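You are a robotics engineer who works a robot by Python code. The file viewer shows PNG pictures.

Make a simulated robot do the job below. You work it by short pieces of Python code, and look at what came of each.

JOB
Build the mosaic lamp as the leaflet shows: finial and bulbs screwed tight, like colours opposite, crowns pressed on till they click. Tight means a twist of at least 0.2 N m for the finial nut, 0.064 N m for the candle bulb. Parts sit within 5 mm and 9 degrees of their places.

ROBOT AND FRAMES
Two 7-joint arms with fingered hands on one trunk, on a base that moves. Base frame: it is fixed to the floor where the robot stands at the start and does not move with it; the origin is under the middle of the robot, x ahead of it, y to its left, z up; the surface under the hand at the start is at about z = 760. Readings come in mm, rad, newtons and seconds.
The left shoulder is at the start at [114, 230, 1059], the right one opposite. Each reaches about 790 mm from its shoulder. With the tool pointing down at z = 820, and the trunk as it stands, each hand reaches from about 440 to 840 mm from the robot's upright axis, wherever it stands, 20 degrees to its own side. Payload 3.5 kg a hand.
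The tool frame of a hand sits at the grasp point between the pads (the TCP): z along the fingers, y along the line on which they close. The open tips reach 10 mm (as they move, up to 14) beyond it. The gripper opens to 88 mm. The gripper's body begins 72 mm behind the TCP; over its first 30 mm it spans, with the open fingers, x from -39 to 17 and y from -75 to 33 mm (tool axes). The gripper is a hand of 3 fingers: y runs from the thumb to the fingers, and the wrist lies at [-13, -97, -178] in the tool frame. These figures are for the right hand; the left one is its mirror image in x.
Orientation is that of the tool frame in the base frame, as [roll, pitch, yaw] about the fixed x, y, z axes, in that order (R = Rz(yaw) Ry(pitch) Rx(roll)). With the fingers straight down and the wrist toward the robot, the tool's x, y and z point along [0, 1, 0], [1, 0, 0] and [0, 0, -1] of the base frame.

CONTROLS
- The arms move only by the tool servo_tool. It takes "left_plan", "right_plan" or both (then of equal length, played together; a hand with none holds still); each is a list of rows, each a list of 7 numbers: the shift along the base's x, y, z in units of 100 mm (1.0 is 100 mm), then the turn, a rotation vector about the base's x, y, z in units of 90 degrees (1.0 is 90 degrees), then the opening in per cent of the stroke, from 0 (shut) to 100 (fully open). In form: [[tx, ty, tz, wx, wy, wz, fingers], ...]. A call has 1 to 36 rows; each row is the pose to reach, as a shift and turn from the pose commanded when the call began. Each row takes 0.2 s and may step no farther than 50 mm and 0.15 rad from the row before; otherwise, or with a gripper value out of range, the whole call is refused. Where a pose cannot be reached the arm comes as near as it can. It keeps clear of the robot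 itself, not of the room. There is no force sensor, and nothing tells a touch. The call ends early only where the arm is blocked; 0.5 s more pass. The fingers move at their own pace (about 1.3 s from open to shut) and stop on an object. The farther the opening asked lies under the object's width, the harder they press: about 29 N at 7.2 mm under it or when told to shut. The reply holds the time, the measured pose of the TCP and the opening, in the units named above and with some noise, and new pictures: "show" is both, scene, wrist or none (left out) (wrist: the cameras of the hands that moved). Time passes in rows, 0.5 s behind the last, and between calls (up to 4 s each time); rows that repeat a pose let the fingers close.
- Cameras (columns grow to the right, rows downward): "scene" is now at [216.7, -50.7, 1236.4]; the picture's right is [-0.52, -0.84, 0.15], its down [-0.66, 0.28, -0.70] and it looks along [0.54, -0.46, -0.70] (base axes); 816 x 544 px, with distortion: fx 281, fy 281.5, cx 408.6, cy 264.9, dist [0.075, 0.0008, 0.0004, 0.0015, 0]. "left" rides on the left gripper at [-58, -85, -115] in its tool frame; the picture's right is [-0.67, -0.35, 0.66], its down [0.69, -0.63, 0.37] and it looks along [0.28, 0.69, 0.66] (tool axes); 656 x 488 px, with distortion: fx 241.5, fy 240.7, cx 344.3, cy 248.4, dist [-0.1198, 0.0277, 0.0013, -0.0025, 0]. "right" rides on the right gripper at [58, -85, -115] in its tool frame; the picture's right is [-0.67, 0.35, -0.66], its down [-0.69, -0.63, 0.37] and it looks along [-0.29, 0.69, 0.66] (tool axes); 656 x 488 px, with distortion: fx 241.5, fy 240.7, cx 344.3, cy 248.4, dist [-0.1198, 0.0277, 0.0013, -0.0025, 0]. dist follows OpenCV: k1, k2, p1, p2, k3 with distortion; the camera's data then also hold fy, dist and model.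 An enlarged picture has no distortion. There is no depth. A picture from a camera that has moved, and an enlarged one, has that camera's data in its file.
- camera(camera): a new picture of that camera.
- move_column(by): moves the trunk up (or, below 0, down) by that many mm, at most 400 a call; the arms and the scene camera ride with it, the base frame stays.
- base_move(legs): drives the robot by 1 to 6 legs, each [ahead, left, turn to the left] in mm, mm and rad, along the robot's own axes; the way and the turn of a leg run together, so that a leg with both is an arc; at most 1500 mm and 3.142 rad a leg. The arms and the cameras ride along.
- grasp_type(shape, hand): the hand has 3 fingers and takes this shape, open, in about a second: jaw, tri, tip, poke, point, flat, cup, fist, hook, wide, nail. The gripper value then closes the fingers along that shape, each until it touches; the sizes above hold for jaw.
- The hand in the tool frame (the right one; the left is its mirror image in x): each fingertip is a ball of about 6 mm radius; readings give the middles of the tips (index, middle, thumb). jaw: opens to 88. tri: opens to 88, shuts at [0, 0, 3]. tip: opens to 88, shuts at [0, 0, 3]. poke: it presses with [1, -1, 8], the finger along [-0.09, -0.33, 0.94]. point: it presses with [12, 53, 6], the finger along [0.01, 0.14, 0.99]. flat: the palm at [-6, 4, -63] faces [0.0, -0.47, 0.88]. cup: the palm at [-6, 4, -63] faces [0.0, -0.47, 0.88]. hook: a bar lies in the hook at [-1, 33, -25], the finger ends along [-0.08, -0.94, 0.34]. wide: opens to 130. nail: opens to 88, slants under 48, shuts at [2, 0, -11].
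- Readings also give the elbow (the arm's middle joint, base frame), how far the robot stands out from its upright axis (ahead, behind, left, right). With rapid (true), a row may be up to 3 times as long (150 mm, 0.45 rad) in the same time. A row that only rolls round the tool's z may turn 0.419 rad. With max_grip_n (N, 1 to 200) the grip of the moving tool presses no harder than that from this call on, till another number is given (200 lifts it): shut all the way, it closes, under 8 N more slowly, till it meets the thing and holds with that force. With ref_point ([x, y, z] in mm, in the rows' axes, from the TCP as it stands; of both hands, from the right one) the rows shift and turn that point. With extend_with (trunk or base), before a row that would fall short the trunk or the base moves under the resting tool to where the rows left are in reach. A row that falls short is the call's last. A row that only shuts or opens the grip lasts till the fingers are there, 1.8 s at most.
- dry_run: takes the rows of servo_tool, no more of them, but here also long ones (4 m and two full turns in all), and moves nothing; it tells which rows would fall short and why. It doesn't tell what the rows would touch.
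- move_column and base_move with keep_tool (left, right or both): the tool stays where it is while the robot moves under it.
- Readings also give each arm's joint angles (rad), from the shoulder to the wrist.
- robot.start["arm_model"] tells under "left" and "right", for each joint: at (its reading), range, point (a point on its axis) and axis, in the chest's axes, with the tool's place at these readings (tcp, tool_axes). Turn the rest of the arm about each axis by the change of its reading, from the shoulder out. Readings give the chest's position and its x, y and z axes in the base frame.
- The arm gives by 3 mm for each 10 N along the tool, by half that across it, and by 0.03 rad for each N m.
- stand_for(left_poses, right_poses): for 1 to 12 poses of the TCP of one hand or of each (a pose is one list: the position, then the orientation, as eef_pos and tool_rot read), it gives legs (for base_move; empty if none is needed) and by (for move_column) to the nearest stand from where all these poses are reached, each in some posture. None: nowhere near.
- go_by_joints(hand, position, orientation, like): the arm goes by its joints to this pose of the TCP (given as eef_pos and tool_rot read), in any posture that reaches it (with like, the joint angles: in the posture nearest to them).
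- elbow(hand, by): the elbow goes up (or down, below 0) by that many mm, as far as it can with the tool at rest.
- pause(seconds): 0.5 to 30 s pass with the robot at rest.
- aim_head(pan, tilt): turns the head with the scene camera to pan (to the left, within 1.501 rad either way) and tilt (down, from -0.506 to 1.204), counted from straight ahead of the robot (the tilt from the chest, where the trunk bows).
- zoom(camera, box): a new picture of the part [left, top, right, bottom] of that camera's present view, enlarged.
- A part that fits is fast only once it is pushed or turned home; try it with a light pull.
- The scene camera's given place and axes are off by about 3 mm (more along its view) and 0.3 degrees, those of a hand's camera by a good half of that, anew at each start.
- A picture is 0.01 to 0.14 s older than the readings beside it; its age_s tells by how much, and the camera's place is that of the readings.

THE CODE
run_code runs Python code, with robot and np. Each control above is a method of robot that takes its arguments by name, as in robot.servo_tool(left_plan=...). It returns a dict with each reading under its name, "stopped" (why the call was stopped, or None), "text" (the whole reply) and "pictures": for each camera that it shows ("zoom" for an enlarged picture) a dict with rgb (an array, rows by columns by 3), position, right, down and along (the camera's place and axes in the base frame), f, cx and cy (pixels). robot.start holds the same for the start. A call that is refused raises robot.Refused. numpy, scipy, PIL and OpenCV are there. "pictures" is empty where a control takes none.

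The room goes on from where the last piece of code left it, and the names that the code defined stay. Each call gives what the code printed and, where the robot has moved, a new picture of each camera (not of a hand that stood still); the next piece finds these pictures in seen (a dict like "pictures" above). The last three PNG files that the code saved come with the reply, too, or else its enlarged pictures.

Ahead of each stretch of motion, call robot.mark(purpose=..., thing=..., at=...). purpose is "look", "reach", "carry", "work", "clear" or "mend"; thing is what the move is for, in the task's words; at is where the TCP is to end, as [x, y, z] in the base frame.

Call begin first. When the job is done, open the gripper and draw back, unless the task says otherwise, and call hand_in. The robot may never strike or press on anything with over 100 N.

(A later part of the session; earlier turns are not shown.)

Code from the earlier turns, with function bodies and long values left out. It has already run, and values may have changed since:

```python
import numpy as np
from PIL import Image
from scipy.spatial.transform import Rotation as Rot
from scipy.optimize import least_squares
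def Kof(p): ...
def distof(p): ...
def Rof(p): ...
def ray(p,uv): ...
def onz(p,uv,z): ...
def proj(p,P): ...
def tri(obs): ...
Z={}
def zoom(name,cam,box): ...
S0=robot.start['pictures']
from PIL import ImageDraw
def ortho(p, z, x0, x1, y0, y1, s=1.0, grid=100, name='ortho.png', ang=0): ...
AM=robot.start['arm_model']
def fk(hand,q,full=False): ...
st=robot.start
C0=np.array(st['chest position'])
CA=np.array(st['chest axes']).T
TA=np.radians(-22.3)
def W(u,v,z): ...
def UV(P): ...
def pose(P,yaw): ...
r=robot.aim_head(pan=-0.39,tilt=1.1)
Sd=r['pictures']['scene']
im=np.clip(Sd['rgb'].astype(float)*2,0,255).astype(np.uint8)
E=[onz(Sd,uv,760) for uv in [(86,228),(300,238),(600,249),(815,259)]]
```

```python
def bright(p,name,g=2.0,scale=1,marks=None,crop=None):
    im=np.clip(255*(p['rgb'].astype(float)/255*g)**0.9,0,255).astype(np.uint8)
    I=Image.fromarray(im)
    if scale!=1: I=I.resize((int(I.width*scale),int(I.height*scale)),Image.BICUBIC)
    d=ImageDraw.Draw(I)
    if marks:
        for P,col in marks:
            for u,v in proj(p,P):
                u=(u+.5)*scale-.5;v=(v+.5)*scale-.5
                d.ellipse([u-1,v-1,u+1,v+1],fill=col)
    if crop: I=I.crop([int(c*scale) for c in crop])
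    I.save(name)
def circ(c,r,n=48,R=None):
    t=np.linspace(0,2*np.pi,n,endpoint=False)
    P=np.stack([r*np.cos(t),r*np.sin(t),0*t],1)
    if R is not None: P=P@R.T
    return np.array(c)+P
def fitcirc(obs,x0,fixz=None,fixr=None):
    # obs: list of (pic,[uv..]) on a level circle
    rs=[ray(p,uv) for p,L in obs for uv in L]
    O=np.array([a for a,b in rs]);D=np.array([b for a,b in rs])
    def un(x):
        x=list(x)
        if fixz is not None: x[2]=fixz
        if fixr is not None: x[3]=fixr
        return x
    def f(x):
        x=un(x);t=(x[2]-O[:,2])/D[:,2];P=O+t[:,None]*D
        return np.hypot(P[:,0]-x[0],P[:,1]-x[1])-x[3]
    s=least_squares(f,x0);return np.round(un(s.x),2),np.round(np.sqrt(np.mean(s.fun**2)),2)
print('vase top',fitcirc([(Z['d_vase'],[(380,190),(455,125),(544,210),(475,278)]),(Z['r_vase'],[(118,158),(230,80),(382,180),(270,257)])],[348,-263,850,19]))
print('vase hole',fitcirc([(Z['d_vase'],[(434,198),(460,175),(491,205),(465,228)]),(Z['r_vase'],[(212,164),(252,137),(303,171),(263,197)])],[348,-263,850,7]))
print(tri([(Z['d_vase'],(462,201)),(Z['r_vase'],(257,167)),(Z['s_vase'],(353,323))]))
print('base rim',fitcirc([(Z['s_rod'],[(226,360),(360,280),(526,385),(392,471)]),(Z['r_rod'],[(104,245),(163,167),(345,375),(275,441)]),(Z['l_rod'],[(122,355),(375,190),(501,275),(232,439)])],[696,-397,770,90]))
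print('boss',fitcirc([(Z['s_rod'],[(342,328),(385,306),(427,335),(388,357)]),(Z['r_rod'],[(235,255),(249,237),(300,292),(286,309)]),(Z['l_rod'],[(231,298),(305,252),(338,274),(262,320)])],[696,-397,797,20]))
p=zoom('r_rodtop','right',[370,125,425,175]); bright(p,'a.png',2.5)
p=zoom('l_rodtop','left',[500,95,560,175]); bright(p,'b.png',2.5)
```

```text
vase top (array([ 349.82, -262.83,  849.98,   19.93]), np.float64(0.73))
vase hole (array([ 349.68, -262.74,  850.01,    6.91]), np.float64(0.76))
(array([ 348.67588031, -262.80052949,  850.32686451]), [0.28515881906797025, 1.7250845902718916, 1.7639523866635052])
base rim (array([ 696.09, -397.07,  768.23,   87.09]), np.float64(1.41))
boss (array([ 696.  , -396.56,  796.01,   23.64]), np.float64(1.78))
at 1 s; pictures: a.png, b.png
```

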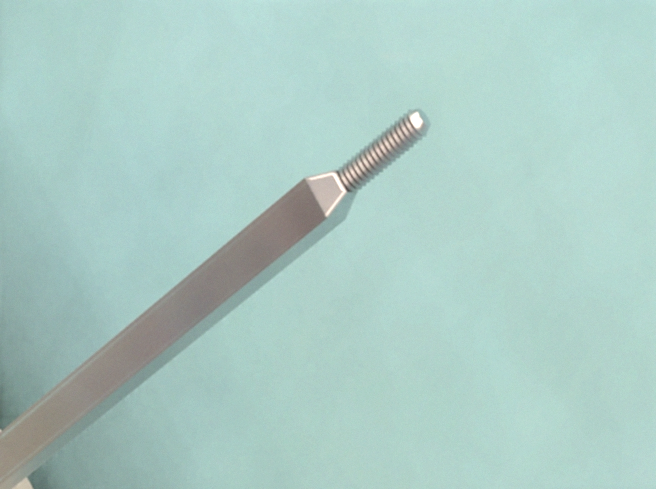

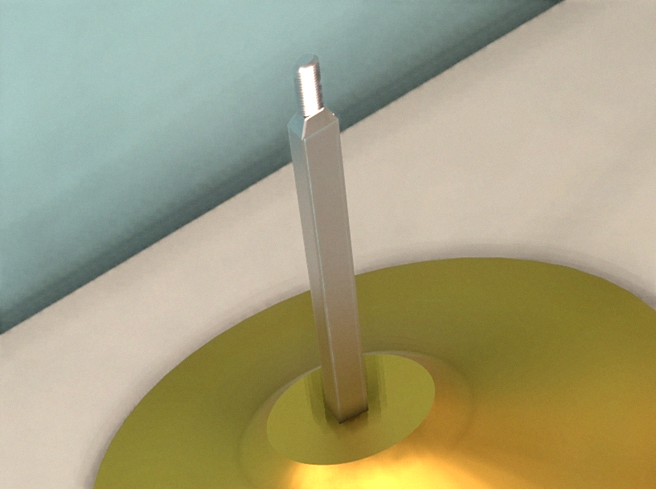

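```python
p=Z['l_rodtop']
for z,L in ((931,[(288,124),(303,139),(339,120)]),(796,[(324,403),(340,422),(368,410)])):
    P=[onz(p,uv,z) for uv in L]; print(np.round(P,1))
    for i in (0,1):
        d=P[i+1]-P[i];print(np.linalg.norm(d),np.degrees(np.arctan2(d[1],d[0])))
print(tri([(Z['l_rodtop'],(303,139)),(Z['r_rodtop'],(305,180))]),tri([(Z['l_rodtop'],(339,120)),(Z['r_rodtop'],(326,217))]))
RNG=np.array(AM['right']['range'])
def ik(hand,P,R,q0,C=None,A=None,iters=150,wnull=0.0):
    C=C0 if C is None else C; A=CA if A is None else A
    Pt=A.T@(np.array(P)-C);Rt=A.T@R
    def f(q):
        T,Rr=fk(hand,q)
        return np.r_[(T-Pt),200*Rot.from_matrix(Rr@Rt.T).as_rotvec(),0.5*(q-q0)]
    q0=np.clip(np.array(q0,float),RNG[:,0]+0.031,RNG[:,1]-0.031)
    s=least_squares(f,q0,bounds=(RNG[:,0]+0.03,RNG[:,1]-0.03),max_nfev=iters)
    return s.x,float(np.linalg.norm(s.fun[:6]))
RD=np.array([[0,1,0],[1,0,0],[0,0,-1.]]).T
def Rz(a): return Rot.from_euler('z',a).as_matrix()
def Rx(a): return Rot.from_euler('x',a).as_matrix()
def Ry(a): return Rot.from_euler('y',a).as_matrix()
def tool(yaw_deg,side_deg=0,pitch_deg=0):
    # yaw: heading of tool y; side: roll about tool y; pitch: about tool x
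    return Rz(np.radians(yaw_deg))@RD@Ry(np.radians(side_deg))@Rx(np.radians(pitch_deg))
print(tool(0,40).round(2))
qR=np.array(st['right_joint angles'])
for yaw in (-60,-30,0,30,60):
    for side in (0,40,60):
        R=tool(yaw,side)
        q,e=ik('right',[349,-263,835],R,qR)
        T,Rt,pts,axs=fk('right',q,True);pw=C0+pts@CA.T
        print(yaw,side,round(e,1),q.round(2),'elbow',pw[3].round(),'wrist',pw[5].round())
```

```text
[[ 706.1 -397.4  931. ]
 [ 697.8 -394.1  931. ]
 [ 693.7 -401.6  931. ]]
8.933300400112543 157.63892147574919
8.629715638314977 -118.84782673775392
[[ 706.  -396.4  796. ]
 [ 695.5 -392.1  796. ]
 [ 691.7 -399.5  796. ]]
11.360814315201502 157.89720215548195
8.314112476890028 -117.42151381379718
(array([ 695.20511983, -392.15984154,  934.82417909]), [0.676159476749252, 0.6761594767491981]) (array([ 690.8530572 , -399.52218422,  935.20543538]), [0.8003387923867611, 0.8003387923868754])
[[ 0.    1.    0.  ]
 [ 0.77  0.    0.64]
 [ 0.64  0.   -0.77]]
-60 0 33.2 [-0.47  2.54  0.69  2.48  1.93 -1.52  2.97] elbow [ 256. -405. 1220.] wrist [ 327. -204. 1029.]
-60 40 103.2 [-1.12  2.01  1.08  2.48  1.11 -1.22  2.97] elbow [ 173. -513. 1125.] wrist [ 310. -299.  991.]
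-60 60 78.6 [-0.58  0.05  0.01  2.48  0.1  -0.26  1.46] elbow [-123. -244.  814.] wrist [ 162. -278.  806.]
-30 0 46.3 [-1.12  2.3   1.31  2.48  1.68 -1.77  2.6 ] elbow [ 249. -471. 1133.] wrist [ 322. -217. 1020.]
-30 40 56.5 [-1.12  1.66  0.75  2.48  0.12 -0.37  2.61] elbow [  64. -533. 1102.] wrist [ 247. -382.  941.]
-30 60 33.6 [-0.75  1.26  0.28  2.48 -0.58 -0.18  2.97] elbow [ -25. -520. 1005.] wrist [ 203. -390.  888.]
0 0 48.5 [-1.12  1.98  1.22  2.48  1.39 -1.12  1.6 ] elbow [ 165. -515. 1128.] wrist [ 316. -294. 1022.]
0 40 1.1 [-1.12  1.59  0.86  2.48  1.33 -0.2   1.05] elbow [  47. -532. 1101.] wrist [ 253. -388.  963.]
0 60 0.0 [-0.28  0.69  0.51  2.38  2.02 -1.2   0.76] elbow [ -24. -440.  834.] wrist [ 252. -423.  913.]
30 0 22.9 [-1.12  1.8   1.14  2.48  1.47 -0.71  0.71] elbow [ 112. -528. 1119.] wrist [ 300. -338. 1013.]
30 40 0.0 [-0.06  1.03  0.4   2.26  2.26 -1.48  0.55] elbow [  64. -504.  884.] wrist [ 327. -419.  963.]
30 60 0.0 [ 0.01  0.86  0.37  2.08  2.51 -1.65  0.61] elbow [  69. -475.  840.] wrist [ 345. -450.  913.]
60 0 0.0 [-0.84  1.77  0.89  2.43  1.98 -0.72 -0.18] elbow [ 107. -532. 1106.] wrist [ 311. -353. 1013.]
60 40 0.0 [ 0.3   1.02  0.17  2.03  2.65 -2.    0.47] elbow [ 149. -493.  870.] wrist [ 408. -409.  963.]
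60 60 11.1 [ 0.33  1.01  0.05  1.87  2.83 -2.01  0.53] elbow [ 157. -489.  867.] wrist [ 432. -423.  916.]
at 1 s; pictures: none, as the robot has not moved
```

```python
def show(r,hands=('left','right')):
    if r.get('stopped'): print('STOPPED',r['stopped'])
    for h in hands:
        print(h,r[h+'_eef_pos'],r[h+'_tool_rot'],'grip',r[h+'_grip_width'],'q',r[h+'_joint angles'],'elb',r[h+'_elbow'])
    print('t',r['time'],'chest',r['chest position'],r['chest axes'][0],'rob',r['robot x, y, heading'],'travel',r['trunk travel left (down, up)'])
robot.mark(purpose='reach',thing='vase',at=[346,-401,1130])
r=robot.move_column(by=170)
show(r);print(r['stands out'])
r=robot.aim_head(pan=-0.75,tilt=0.8)
L=r
S1=r['pictures']['scene']
```

```text
left [495.6, -79.9, 1344.0] [-3.138, -0.006, 1.569] grip 87.6 q [2.309, 0.438, -1.367, 1.075, 2.225, -1.915, 1.754] elb [275.8, 179.8, 1435.5]
right [347.1, -402.3, 1133.5] [3.14, -0.003, 1.573] grip 87.6 q [-0.637, 1.578, 0.979, 2.271, 1.883, -1.429, 1.009] elb [-3.0, -538.6, 1253.2]
t 4.0 chest [-7.9, -3.4, 1220.8] [0.9976, 0.0001, -0.07] rob [-1.1, 0.9, 0.001] travel [-295.0, 160.0]
[559.0, 230.0, 295.0, 610.0]
at 5 s; pictures: scene, right, left
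```

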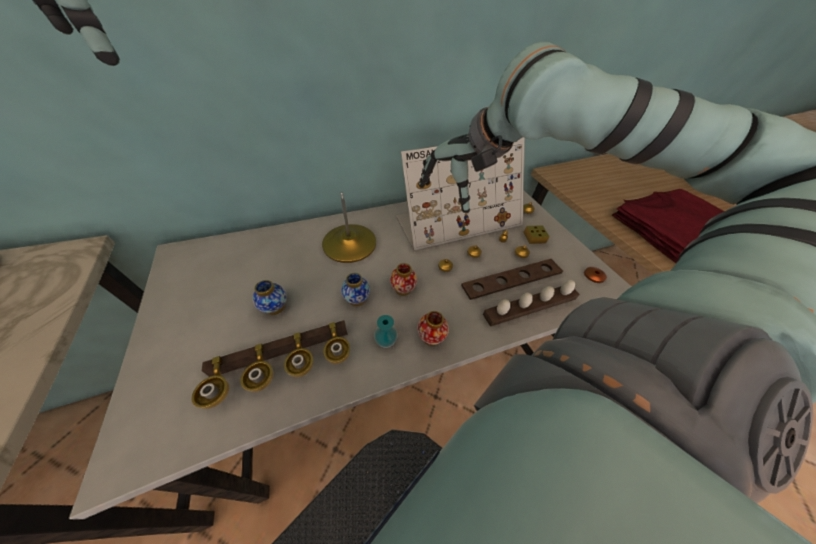

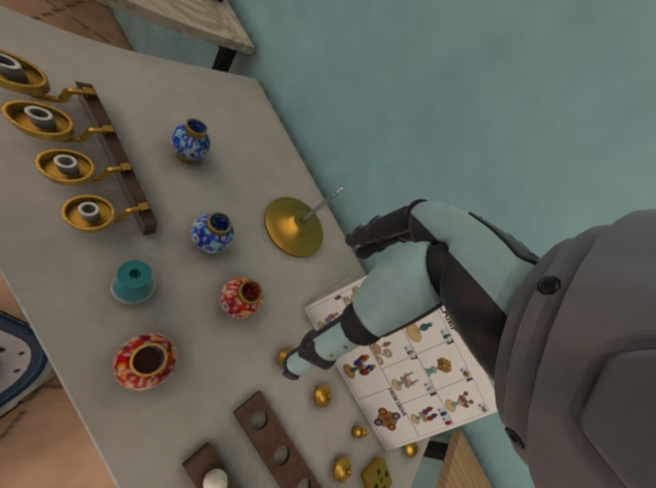

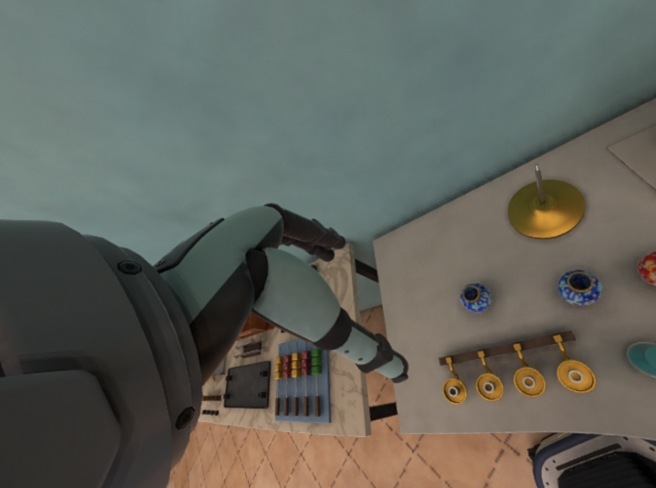

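```python
V1=dict(seen)
p=zoom('leaf1','scene',[405,165,535,250]);bright(p,'a.png',1.8)
p=zoom('r_leaf','right',[340,330,500,450]);bright(p,'b.png',1.8)
p=zoom('s1_hub','scene',[480,195,615,290]);bright(p,'c.png',1.8)
```

```text
at 5 s; pictures: a.png, b.png, c.png
```

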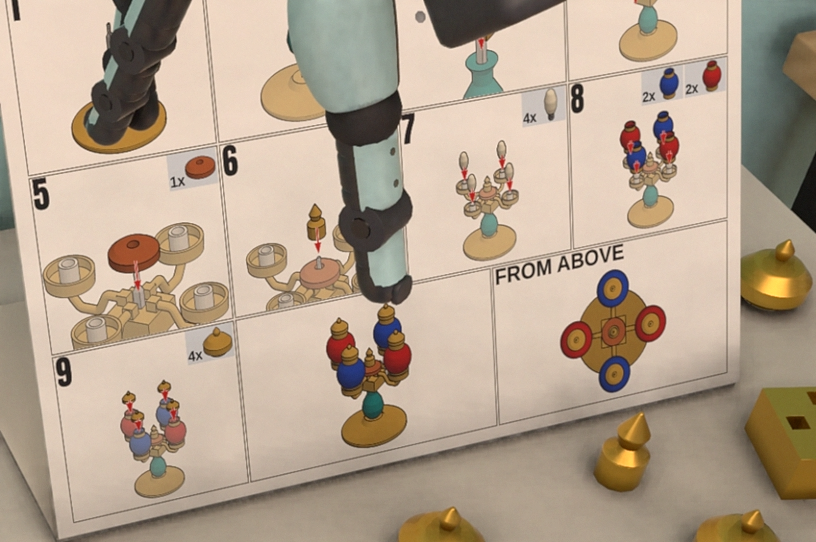

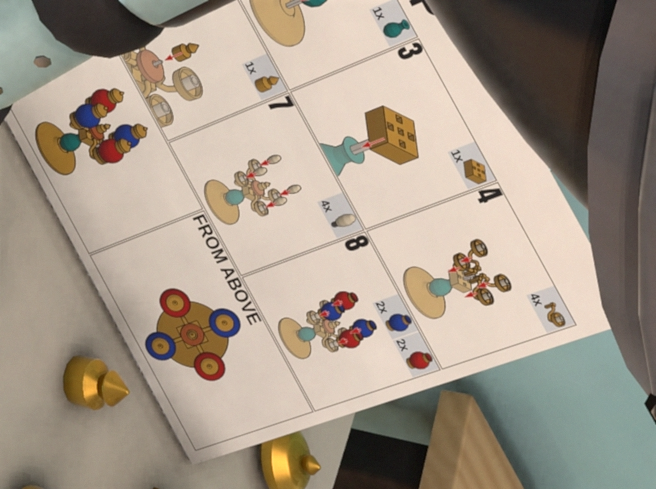

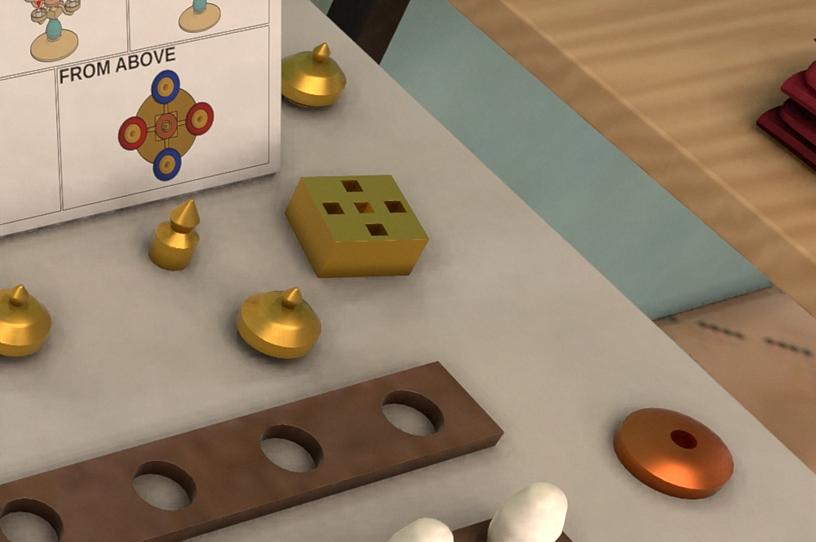

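```python
p=zoom('r1_hub','right',[300,380,440,487]);bright(p,'a.png',1.8)
p=zoom('l1_base','left',[500,400,655,487]);bright(p,'b.png',2.5)
p=zoom('s1_bulb','scene',[475,255,610,345]);bright(p,'c.png',1.8)
```

```text
at 5 s; pictures: a.png, b.png, c.png
```

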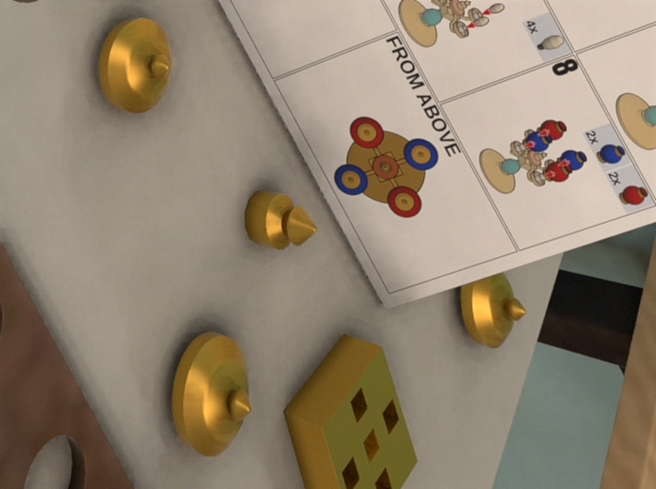

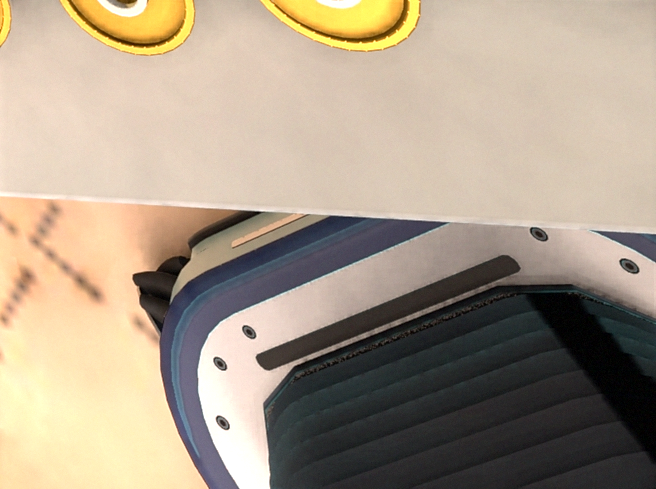

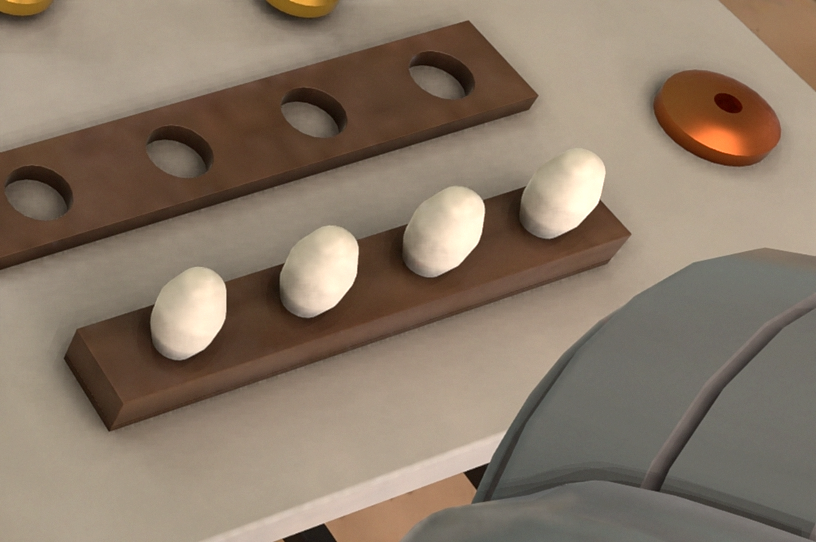

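```python
a=Z['s1_hub'];b=Z['r1_hub']
def T(name,obs):
    X,e=tri(obs);print(name,X.round(1),'uv',UV(X).round(0),np.round(e,1));return X
T('crown4 tip',[(a,(324,43)),(b,(525,312))])
T('finial tip',[(a,(192,199)),(b,(317,229))])
T('crown3 tip',[(a,(296,287)),(b,(251,406))])
T('crown2 tip',[(a,(21,285)),(b,(170,65))])
T('hub ctr',[(a,(364,208)),(b,(371,444))])
T('hub c1',[(a,(304,176)),(b,(381,347))])
T('hub c2',[(a,(336,241)),(b,(330,424))])
T('hub c3',[(a,(391,175)),(b,(416,462))])
T('hub b1',[(a,(285,213)),(b,(345,335))])
T('hub b2',[(a,(318,277)),(b,(285,411))])
lb=Z['l1_base']
T('bellows',[(S1,(395,431)),(lb,(515,286))])
T('bellows',[(S1,(422,432)),(lb,(575,286))])
T('bellows Sd',[(Sd,(405,293)),(lb,(515,286))])
T('bellows Sd',[(Sd,(300,337)),(lb,(293,366))])
p=zoom('s1_bel','scene',[260,390,480,543]);bright(p,'a.png',3)
p=zoom('r1_bel','right',[0,300,110,440]);bright(p,'b.png',3)
```

```text
crown4 tip [  401.  -1008.6   803.6] uv [ 754. -781.  804.] [0.4 0.4]
finial tip [ 372.7 -818.3  795.1] uv [ 655. -616.  795.] [0.3 0.3]
crown3 tip [ 291.2 -803.3  792.5] uv [ 574. -633.  792.] [0.6 0.6]
crown2 tip [ 397.7 -686.4  788.6] uv [ 628. -484.  789.] [1. 1.]
hub ctr [ 304.6 -909.3  782.3] uv [ 627. -726.  782.] [0.3 0.3]
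hub c1 [ 344.6 -903.5  783.8] uv [ 662. -705.  784.] [1.1 1.1]
hub c2 [ 304.  -886.2  770.1] uv [ 618. -705.  770.] [0.7 0.7]
hub c3 [ 307.8 -942.6  788. ] uv [ 642. -755.  788.] [0.4 0.4]
hub b1 [ 345.2 -904.6  753. ] uv [ 663. -706.  753.] [0.1 0.1]
hub b2 [ 299.8 -868.9  752.8] uv [ 607. -690.  753.] [0.2 0.2]
bellows [ 221.4 -138.   610. ] uv [257. -44. 610.] [37.5 37.5]
bellows [ 192.8 -174.1  594.3] uv [244. -88. 594.] [59.6 59.6]
bellows Sd [ 229.3 -104.4  565.6] uv [252. -10. 566.] [1.5 1.5]
bellows Sd [231.4  60.4 643.7] uv [191. 144. 644.] [53.6 53.6]
at 5 s; pictures: a.png, b.png
```

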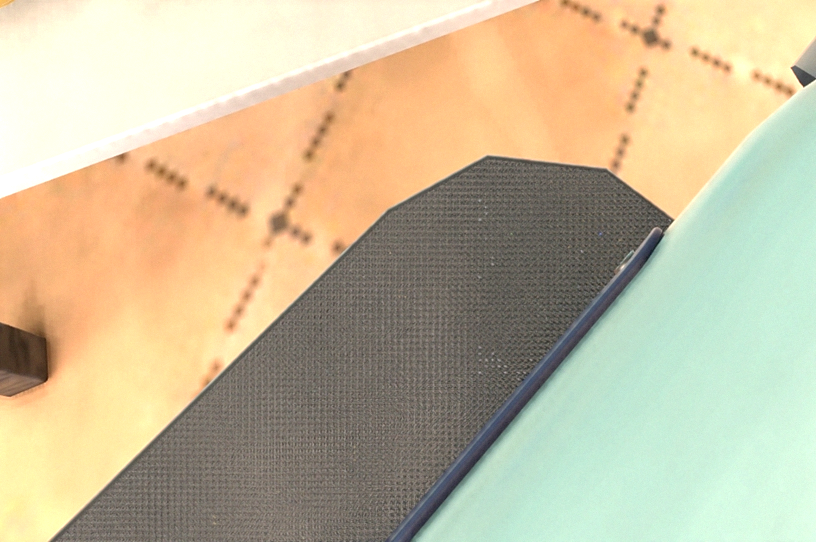

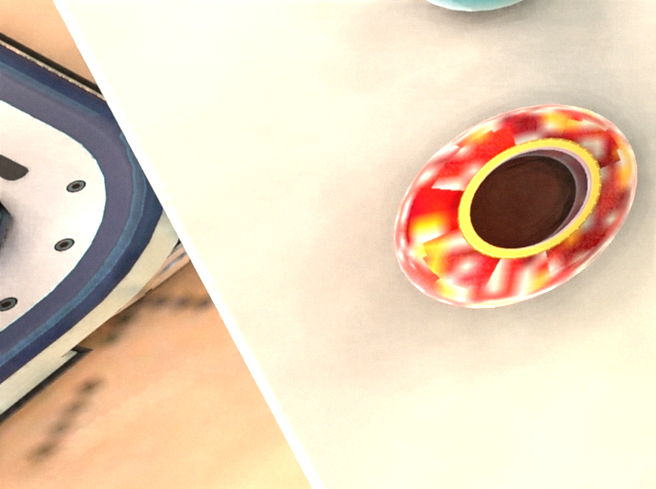

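```python
C1=np.array(L['chest position']);A1=np.array(L['chest axes']).T
def xf(p,R,t):
    q=dict(p);q['position']=R@np.array(p['position'])+t
    for k in ('right','down','along'): q[k]=R@np.array(p[k])
    return q
pb=Z['s1_bel']
pairs=[((405,293),(388,211)),((437,293),(489,156)),((466,312),(607,169))]
Rr=A1@CA.T
for nm,q in (('chest',xf(Sd,Rr,C1-Rr@C0)),('pelvis',xf(Sd,np.eye(3),np.array([0,0,170.]))),('fixed',Sd)):
    for u1,u2 in pairs: T(nm,[(q,u1),(pb,u2)])
rb=Z['r1_bel']
T('screw',[(lb,(539,234)),(rb,(76,186))]);T('screw',[(lb,(629,266)),(rb,(64,246))])
for z in (300,400,500,600,700,760):
    print(z,[onz(lb,uv,z).round() for uv in [(293,366),(515,286),(575,286)]])
print(S1['position'],lb['position'])
```

```text
chest [ 126.1  -58.5 1238.7] uv [ 139.   -6. 1239.] [10.7 10.7]
chest [ 126.6  -82.  1205.8] uv [ 148.  -28. 1206.] [8.7 8.7]
chest [ 114.  -109.2 1154.2] uv [ 147.  -58. 1154.] [6.8 6.8]
pelvis [ 226.9 -105.2  667.5] uv [250. -11. 668.] [10.7 10.7]
pelvis [ 194.5 -157.2  766.8] uv [240. -72. 767.] [12.1 12.1]
pelvis [ 140.4 -189.2  812.4] uv [ 202. -122.  812.] [8.9 8.9]
fixed [223.9 -96.5 646.4] uv [244.  -4. 646.] [1.1 1.1]
fixed [ 203.5 -161.1  639.1] uv [249. -72. 639.] [4.6 4.6]
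fixed [ 146.9 -215.8  606. ] uv [ 218. -144.  606.] [8.7 8.7]
screw [ 185.7 -130.2  249.8] uv [221. -50. 250.] [1. 1.]
screw [ 156.3 -158.1  243.8] uv [205. -87. 244.] [0.9 0.9]
300 [array([180.,  70., 300.]), array([177., -93., 300.]), array([ 168., -122.,  300.])]
400 [array([200.,  52., 400.]), array([197., -97., 400.]), array([ 188., -123.,  400.])]
500 [array([220.,  34., 500.]), array([ 217., -101.,  500.]), array([ 209., -125.,  500.])]
600 [array([239.,  16., 600.]), array([ 237., -104.,  600.]), array([ 230., -126.,  600.])]
700 [array([259.,  -2., 700.]), array([ 257., -108.,  700.]), array([ 251., -128.,  700.])]
760 [array([271., -13., 760.]), array([ 269., -111.,  760.]), array([ 263., -129.,  760.])]
[  86.4  -57.6 1427.5] [ 409.5 -138.6 1461.2]
at 5 s; pictures: none, as the robot has not moved
```

```python
def P6(P,R): return [float(x) for x in P]+[float(x) for x in Rot.from_matrix(R).as_euler('xyz')]
for u in (700,794,885,940):
    for z in (860,1000):
        r=robot.stand_for(right_poses=[P6(W(u,-103,z),tool(-22))])
        print(u,z,r['text'].replace('\n',' '))
r=robot.stand_for(right_poses=[P6(W(885,-103,1000),tool(y)) for y in (-80,-20,40)]+[P6(W(627,-726,780),tool(-80))])
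print(r['text'])
```

```text
700 860 legs: [[75.0, 0.0, 0.0]] by: 0.0
700 1000 legs: [[75.0, 0.0, 0.0]] by: 0.0
794 860 legs: [[75.0, 0.0, 0.0]] by: -200.0
794 1000 legs: [[75.0, -75.0, 0.0]] by: -200.0
885 860 legs: [[150.0, 0.0, 0.0]] by: -200.0
885 1000 legs: [[150.0, 0.0, 0.0], [0.0, 0.0, 0.262]] by: -200.0
940 860 legs: [[150.0, -75.0, 0.0], [0.0, 0.0, 0.262]] by: -200.0
940 1000 legs: [[150.0, -150.0, 0.0], [0.0, 0.0, 0.262]] by: -200.0
legs: [[150.0, -150.0, 0.0], [0.0, 0.0, 0.262]]
by: -200.0
at 5 s; pictures: scene
```

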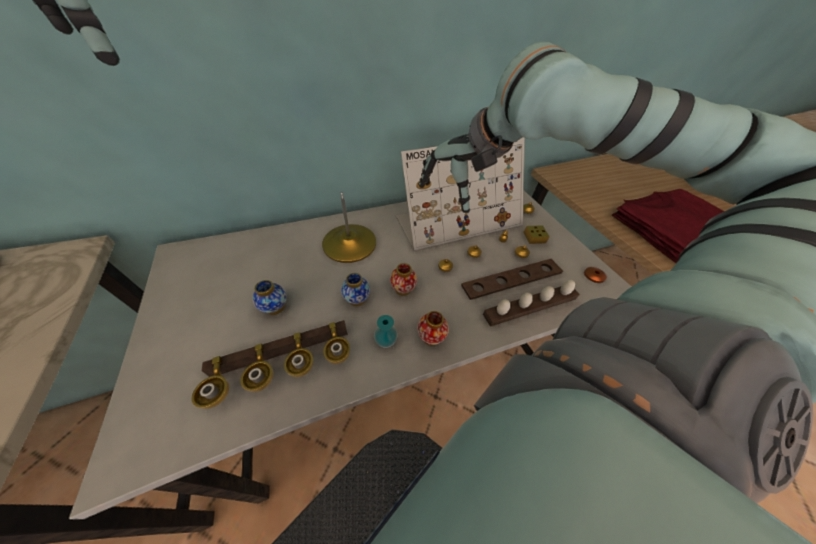

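```python
from scipy.spatial.transform import Slerp
def meas(r,h): return np.array(r[h+'_eef_pos'],float),Rot.from_euler('xyz',r[h+'_tool_rot']).as_matrix()
CMD={h:meas(L,h) for h in ('left','right')}
GR={'left':100.,'right':100.}
LOG=[]   # all pictures with the readings
def pct(w): return float(np.clip(w/88*100,0,100))
def mkrows(hand,wps,v=200,w=0.68,blend=0.35,hold=0,start=None):
    # wps: list of (P,R,grip%[,v]) ; None keeps the last
    P0,R0=CMD[hand] if start is None else start
    Ps=[P0];Rs=[R0];Gs=[GR[hand]];ts=[0.]
    for wp in wps:
        P=Ps[-1] if wp[0] is None else np.array(wp[0],float)
        R=Rs[-1] if wp[1] is None else wp[1]
        g=Gs[-1] if (len(wp)<3 or wp[2] is None) else wp[2]
        vv=wp[3] if len(wp)>3 else v
        dt=max(np.linalg.norm(P-Ps[-1])/vv,Rot.from_matrix(R@Rs[-1].T).magnitude()/w,0.02)
        Ps.append(P);Rs.append(R);Gs.append(g);ts.append(ts[-1]+dt)
    ts=np.array(ts);Ps=np.array(Ps);sl=Slerp(ts,Rot.from_matrix(np.array(Rs)))
    Tt=ts[-1]+blend;n=max(1,int(np.ceil(Tt/0.2-1e-6)))
    rows=[]
    for k in range(1,n+1):
        t=Tt*k/n;tt=np.clip(t-np.linspace(0,blend,9),0,ts[-1])
        P=np.array([np.interp(tt,ts,Ps[:,i]).mean() for i in range(3)])
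        R=sl(tt).mean().as_matrix();g=np.interp(tt,ts,Gs).mean()
        rows.append([*((P-P0)/100),*(Rot.from_matrix(R@R0.T).as_rotvec()/(np.pi/2)),float(np.clip(g,0,100))])
    rows+= [rows[-1]]*hold
    return [[float(x) for x in r] for r in rows]
def rowpose(P0,R0,row): return P0+100*np.array(row[:3]),Rot.from_rotvec(np.array(row[3:6])*np.pi/2).as_matrix()@R0
def rebase(rows,last):
    Rl=Rot.from_rotvec(np.array(last[3:6])*np.pi/2);out=[]
    for r in rows:
        out.append([*(np.array(r[:3])-np.array(last[:3])),*((Rot.from_rotvec(np.array(r[3:6])*np.pi/2)*Rl.inv()).as_rotvec()/(np.pi/2)),r[6]])
    return [[float(x) for x in r] for r in out]
def play(plans,**kw):
    global L
    plans={h:list(p) for h,p in plans.items()}
    n=max(len(p) for p in plans.values())
    for h in plans: plans[h]+= [plans[h][-1]]*(n-len(plans[h]))
    while n>0:
        k=min(36,n)
        r=robot.servo_tool(**{h+'_plan':p[:k] for h,p in plans.items()},**kw);L=r
        for h,p in plans.items():
            CMD[h]=rowpose(*CMD[h],p[k-1]);GR[h]=p[k-1][6]
            plans[h]=rebase(p[k:],p[k-1])
        n-=k
        if r.get('stopped'):
            print('STOPPED:',r['stopped'])
            for h in plans: CMD[h]=meas(r,h)
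            break
    for h in plans:
        P,R=meas(r,h)
        print(h,'t',r['time'],'at',P,'err',(P-CMD[h][0]).round(1),'rot err',Rot.from_matrix(R@CMD[h][1].T).as_rotvec().round(3),'grip',r[h+'_grip_width'],'q',r[h+'_joint angles'],'elb',r[h+'_elbow'])
    extra=[l for l in r['text'].split('\n') if not any(l.startswith(k) for k in ('time','left_','right_','trunk tr','robot x','stands','chest','head pan'))]
    if extra: print(extra)
    return r
def go(hand,wps,v=200,w=0.68,blend=0.35,hold=0,**kw):
    return play({hand:mkrows(hand,wps,v,w,blend,hold)},**kw)
def dry(hand,wps,**k):
    rows=mkrows(hand,wps,**k)
    if len(rows)>36: rows=[rows[int(round(i))] for i in np.linspace(0,len(rows)-1,36)]
    r=robot.dry_run(**{hand+'_plan':rows});print(len(rows),'rows:',r['text']);return r
def chest(r=None):
    r=L if r is None else r
    return np.array(r['chest position']),np.array(r['chest axes']).T
VASE=np.array([349.2,-262.8,850.2])
Rv=tool(55,35)
dry('right',[(VASE+[0,0,90],Rv,75),(VASE+[0,0,-6],Rv,75)])
q,e=ik('right',VASE,Rv,L['right_joint angles'],*chest());print(q.round(2),e)
p=zoom('s1_vase','scene',[320,285,455,375])
prof=[(760,14),(775,22),(790,26),(805,24),(820,16),(835,11),(850,20)]
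bright(p,'a.png',2,marks=[(circ([VASE[0],VASE[1],z],r_),'yellow') for z,r_ in prof])
bright(Z['d_vase'],'b.png',2.5,marks=[(circ([VASE[0],VASE[1],z],r_),'yellow') for z,r_ in prof])
```

```text
13 rows: right hand would fall short: row 8, 9, 10, 11, 12, 13 (row 8: joint 1, 5 at its end (1 is at the shoulder); short by 25.0 mm and 0.122 rad; another posture of the arm reaches the last pose; with extend_with the robot looks for a place from which the rows are in reach)
right fingertips at the last pose, as now bent (base frame): [[373.0, -219.0, 848.0], [382.0, -225.0, 840.0], [320.0, -303.0, 847.0]]
[ 0.19  0.62 -0.02  1.59  2.13 -1.97  0.05] 0.003650245162254639
at 5 s; pictures: scene, a.png, b.png
```

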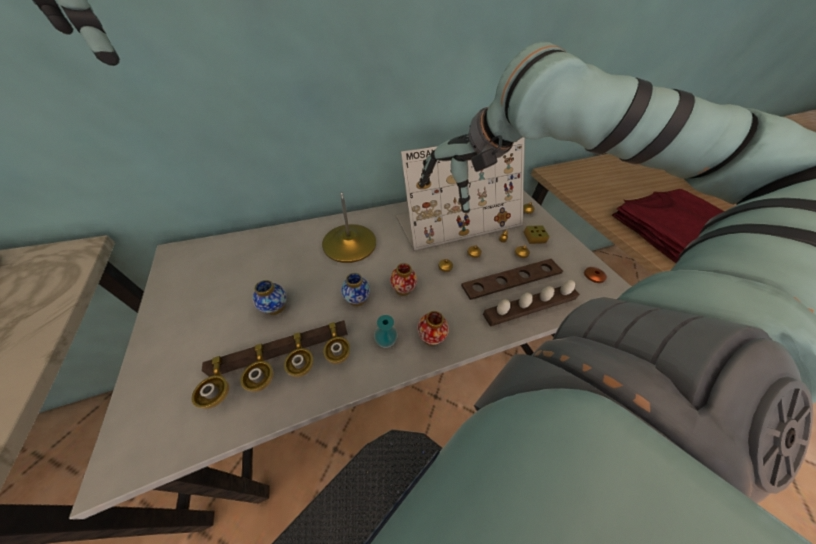

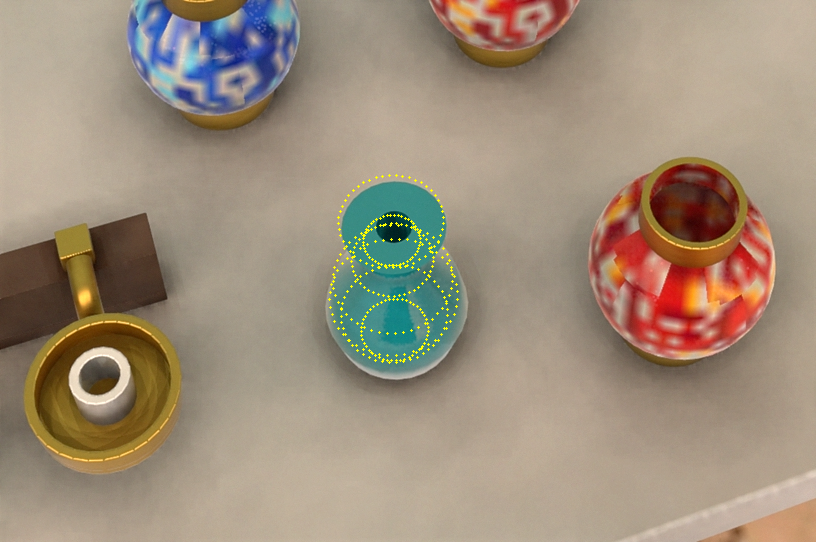

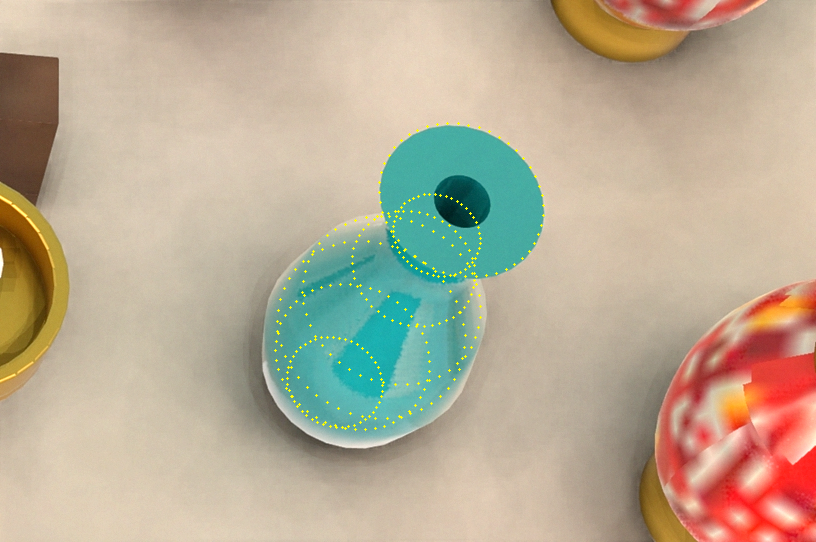

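```python
for yaw in (0,20,35):
    print(yaw);dry('right',[(VASE+[0,0,90],tool(yaw,35),75),(VASE+[0,0,-6],None,75)])
    q,e=ik('right',VASE,tool(yaw,35),L['right_joint angles'],*chest());print(q.round(2),e)
```

```text
0
11 rows: every row is in reach
right fingertips at the last pose, as now bent (base frame): [[398.0, -257.0, 848.0], [399.0, -268.0, 840.0], [299.0, -262.0, 847.0]]
[-0.24  0.62  0.01  2.06  1.33 -1.08  0.58] 0.002324981843322475
20
11 rows: every row is in reach
right fingertips at the last pose, as now bent (base frame): [[393.0, -241.0, 848.0], [398.0, -251.0, 840.0], [302.0, -279.0, 847.0]]
[-0.1   0.65  0.03  1.9   1.71 -1.34  0.27] 0.0022202337477273816
35
11 rows: every row is in reach
right fingertips at the last pose, as now bent (base frame): [[386.0, -230.0, 848.0], [393.0, -238.0, 840.0], [308.0, -291.0, 847.0]]
[ 0.02  0.64  0.02  1.76  1.92 -1.61  0.14] 0.0027016978072267805
at 5 s; pictures: scene
```

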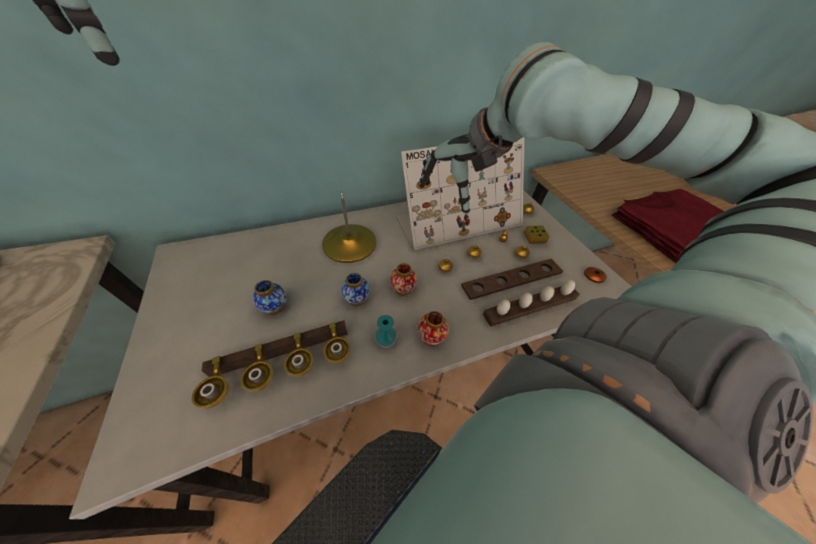

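```python
Rv=tool(35,35)
robot.mark(purpose='reach',thing='vase',at=list(VASE+[0,0,-6]))
r=go('right',[(VASE+[0,-10,130],Rv,75),(VASE+[0,0,60],None,75)])
```

```text
right t 8.4 at [ 348.6 -263.   912.8] err [-0.6 -0.2  2.6] rot err [-0.012  0.003 -0.   ] grip 68.7 q [0.155, 1.3, -0.429, 1.95, 2.187, -0.951, 0.007] elb [82.5, -524.3, 1122.2]
["right joints allow a turn about the tool's z of: [2.094, -1.047]"]
at 8 s; pictures: scene, right
```

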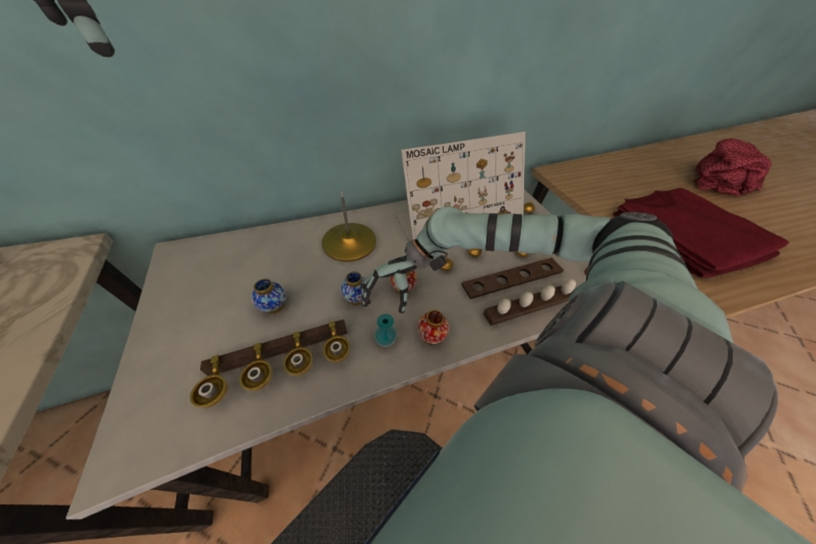

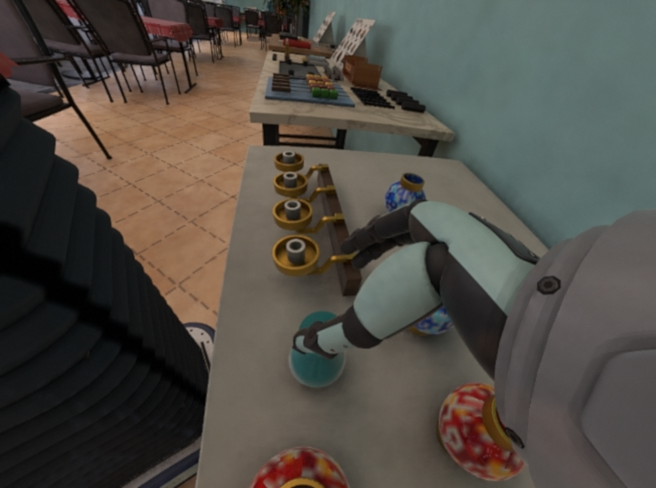

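```python
V2=dict(seen);p=V2['right']
bright(p,'a.png',5,scale=2,crop=(0,30,330,488))
print(p['position'])
for uv in [(15,90),(25,122),(60,170),(100,215),(140,270),(180,320),(205,365)]:
    o,d=ray(p,uv)
    print(uv,[ (o+d*(y-o[1])/d[1]).round() for y in (-100,0,100)])
p=zoom('r2_vase','right',[260,290,380,400]);bright(p,'b.png',2,marks=[(circ(VASE,20),'yellow')])
p=zoom('s2_vase','scene',[320,250,455,360]);bright(p,'c.png',2,marks=[(circ(VASE,20),'yellow'),(meas(L,'right')[0]+np.array(L['right_fingertips'])@meas(L,'right')[1].T,'red')])
print(L['right_fingertips'],L['chest position'],L['chest axes'])
```

```text
[ 291.7 -325.9 1040.7]
(15, 90) [array([ 227., -100.,  987.]), array([198.,   0., 964.]), array([170., 100., 940.])]
(25, 122) [array([ 220., -100.,  972.]), array([189.,   0., 941.]), array([157., 100., 910.])]
(60, 170) [array([ 218., -100.,  941.]), array([185.,   0., 897.]), array([152., 100., 853.])]
(100, 215) [array([ 221., -100.,  899.]), array([190.,   0., 836.]), array([159., 100., 773.])]
(140, 270) [array([ 222., -100.,  824.]), array([191.,   0., 728.]), array([160., 100., 632.])]
(180, 320) [array([ 226., -100.,  708.]), array([196.,   0., 561.]), array([167., 100., 414.])]
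(205, 365) [array([ 212., -100.,  532.]), array([177.,   0., 306.]), array([142., 100.,  81.])]
[[3.9, 40.0, 3.3], [-9.1, 39.1, 3.5], [0.2, -37.3, 3.2]] [-6.2, -2.6, 1216.9] [[0.9973, 0.0001, -0.0733], [0.0, 1.0, 0.0019], [0.0733, -0.0019, 0.9973]]
at 8 s; pictures: a.png, b.png, c.png
```

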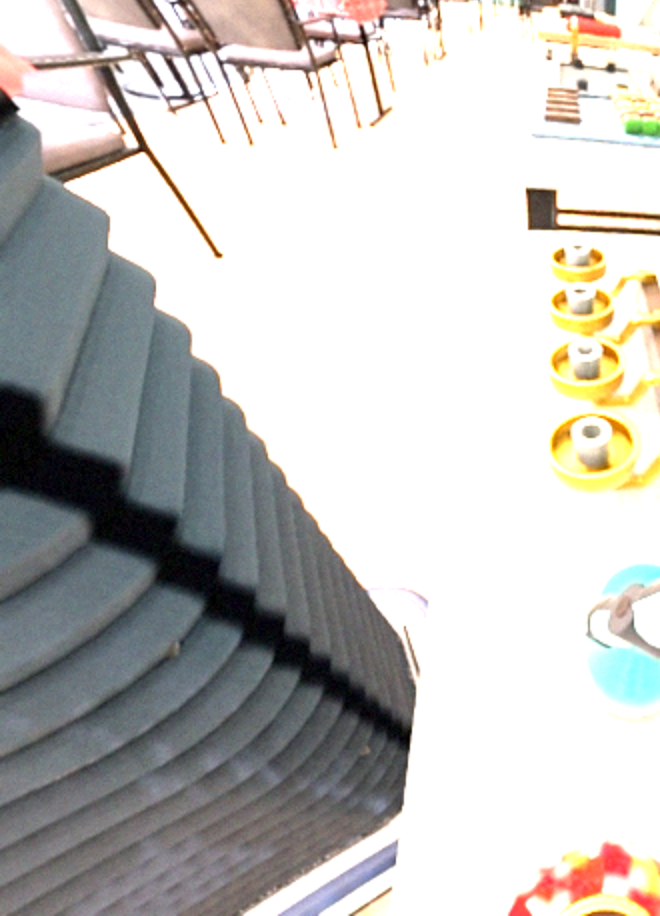

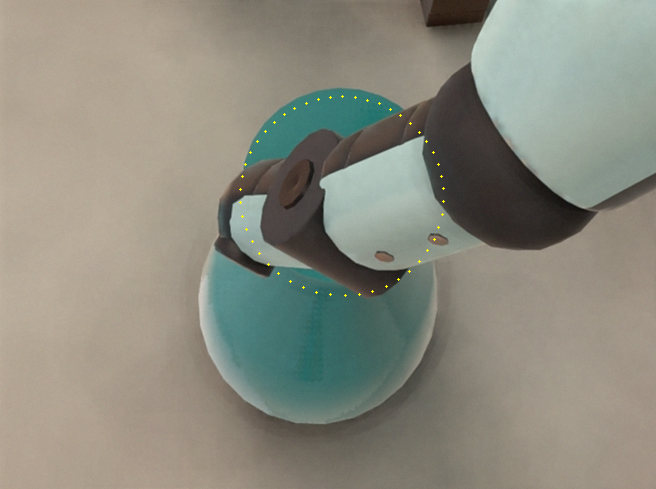

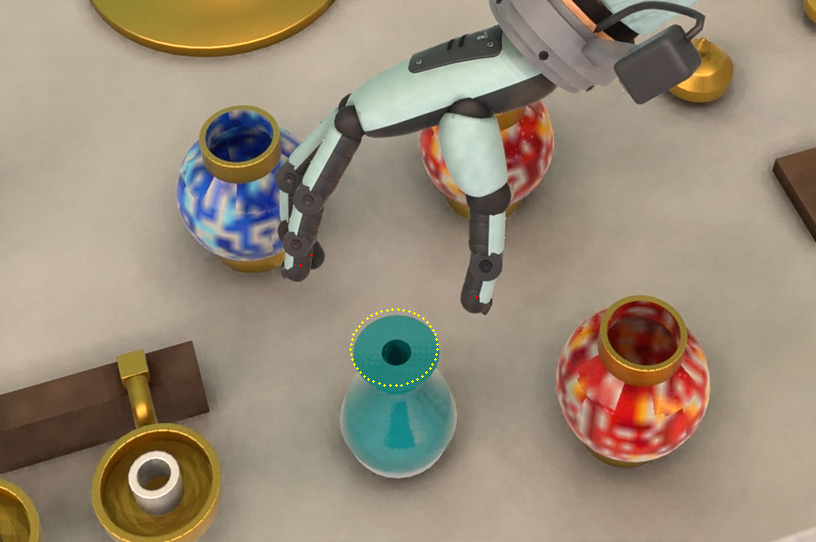

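```python
def now(cam='right'):
    global L
    r=robot.camera(camera=cam)
    if 'right_eef_pos' in r: L=r
    return r
r=now();print(r['text'][:300])
PICS=[('scene',S0['scene']),('right',S0['right']),('left',S0['left']),('scene',Sd),('scene',V1['scene']),('right',V1['right']),('left',V1['left']),('scene',V2['scene']),('right',V2['right'])]
G=np.array([349.5-2.6,-262.3+3.7,845])
r=go('right',[(G+[0,0,-1.5],None,68)],v=110)
p=zoom('t','scene',[320,270,455,360]);bright(p,'c.png',2,marks=[(circ(VASE,20),'yellow')])
p=zoom('t2','right',[250,220,420,390]);bright(p,'b.png',2,marks=[(circ(VASE,20),'yellow')])
```

```text
taken
right t 9.8 at [ 346.2 -256.6  846.6] err [-0.7  2.   3.1] rot err [-0.007  0.005  0.003] grip 60.7 q [0.14, 1.147, -0.501, 1.817, 2.107, -0.939, -0.11] elb [77.8, -507.9, 1081.3]
["right joints allow a turn about the tool's z of: [2.094, -1.222]"]
at 10 s; pictures: scene, right, c.png, b.png
```

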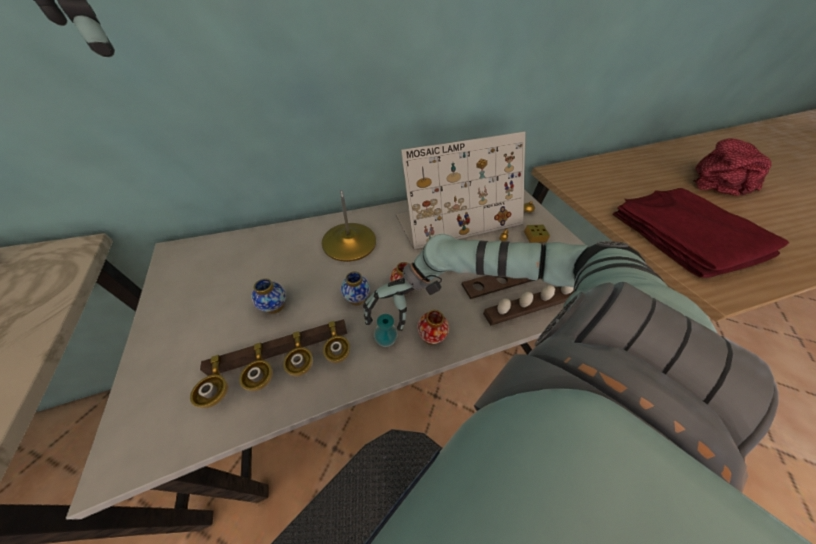

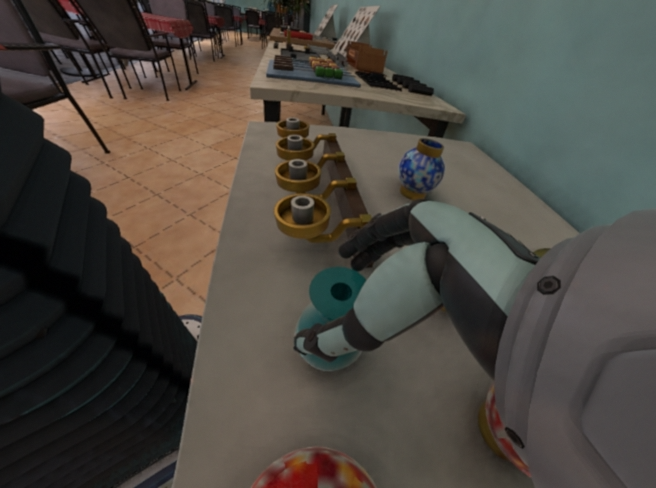

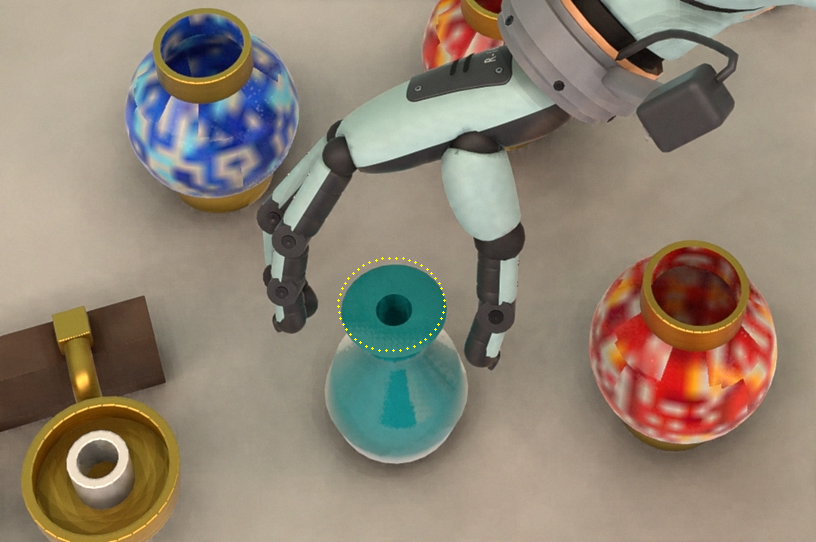

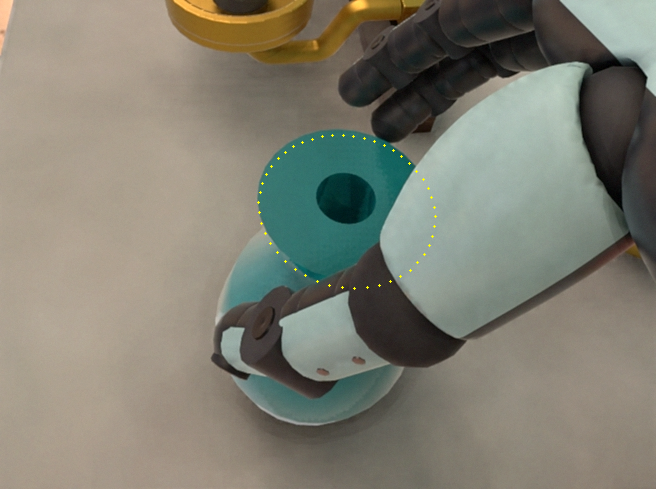

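```python
PICS+=[('scene',seen['scene']),('right',seen['right'])]
def grip(hand,g,n=None,rows=1,d=(0,0,0)):
    kw={} if n is None else {'max_grip_n':n}
    return play({hand:[[d[0]/100,d[1]/100,d[2]/100,0,0,0,float(g)]]*rows},**kw)
r=play({'right':[[0.007,-0.012,-0.025,0,0,0,60.],[0.007,-0.012,-0.025,0,0,0,0.]]},max_grip_n=10)
print(L['right_fingertips'])
p=zoom('t','scene',[320,270,455,360]);bright(p,'c.png',2,marks=[(circ(VASE,20),'yellow')])
p=zoom('t2','right',[250,220,420,390]);bright(p,'b.png',2,marks=[(circ(VASE,20),'yellow')])
```

```text
right t 11.9 at [ 347.5 -260.5  844.5] err [-0.1 -0.7  3.5] rot err [-0.007  0.005  0.003] grip 24.3 q [0.141, 1.141, -0.501, 1.803, 2.11, -0.944, -0.119] elb [80.4, -510.4, 1078.8]
["right joints allow a turn about the tool's z of: [2.094, -1.222]"]
[[4.9, 16.9, 2.9], [-8.8, 16.4, 2.9], [-1.9, -20.8, 2.8]]
at 12 s; pictures: scene, right, c.png, b.png
```

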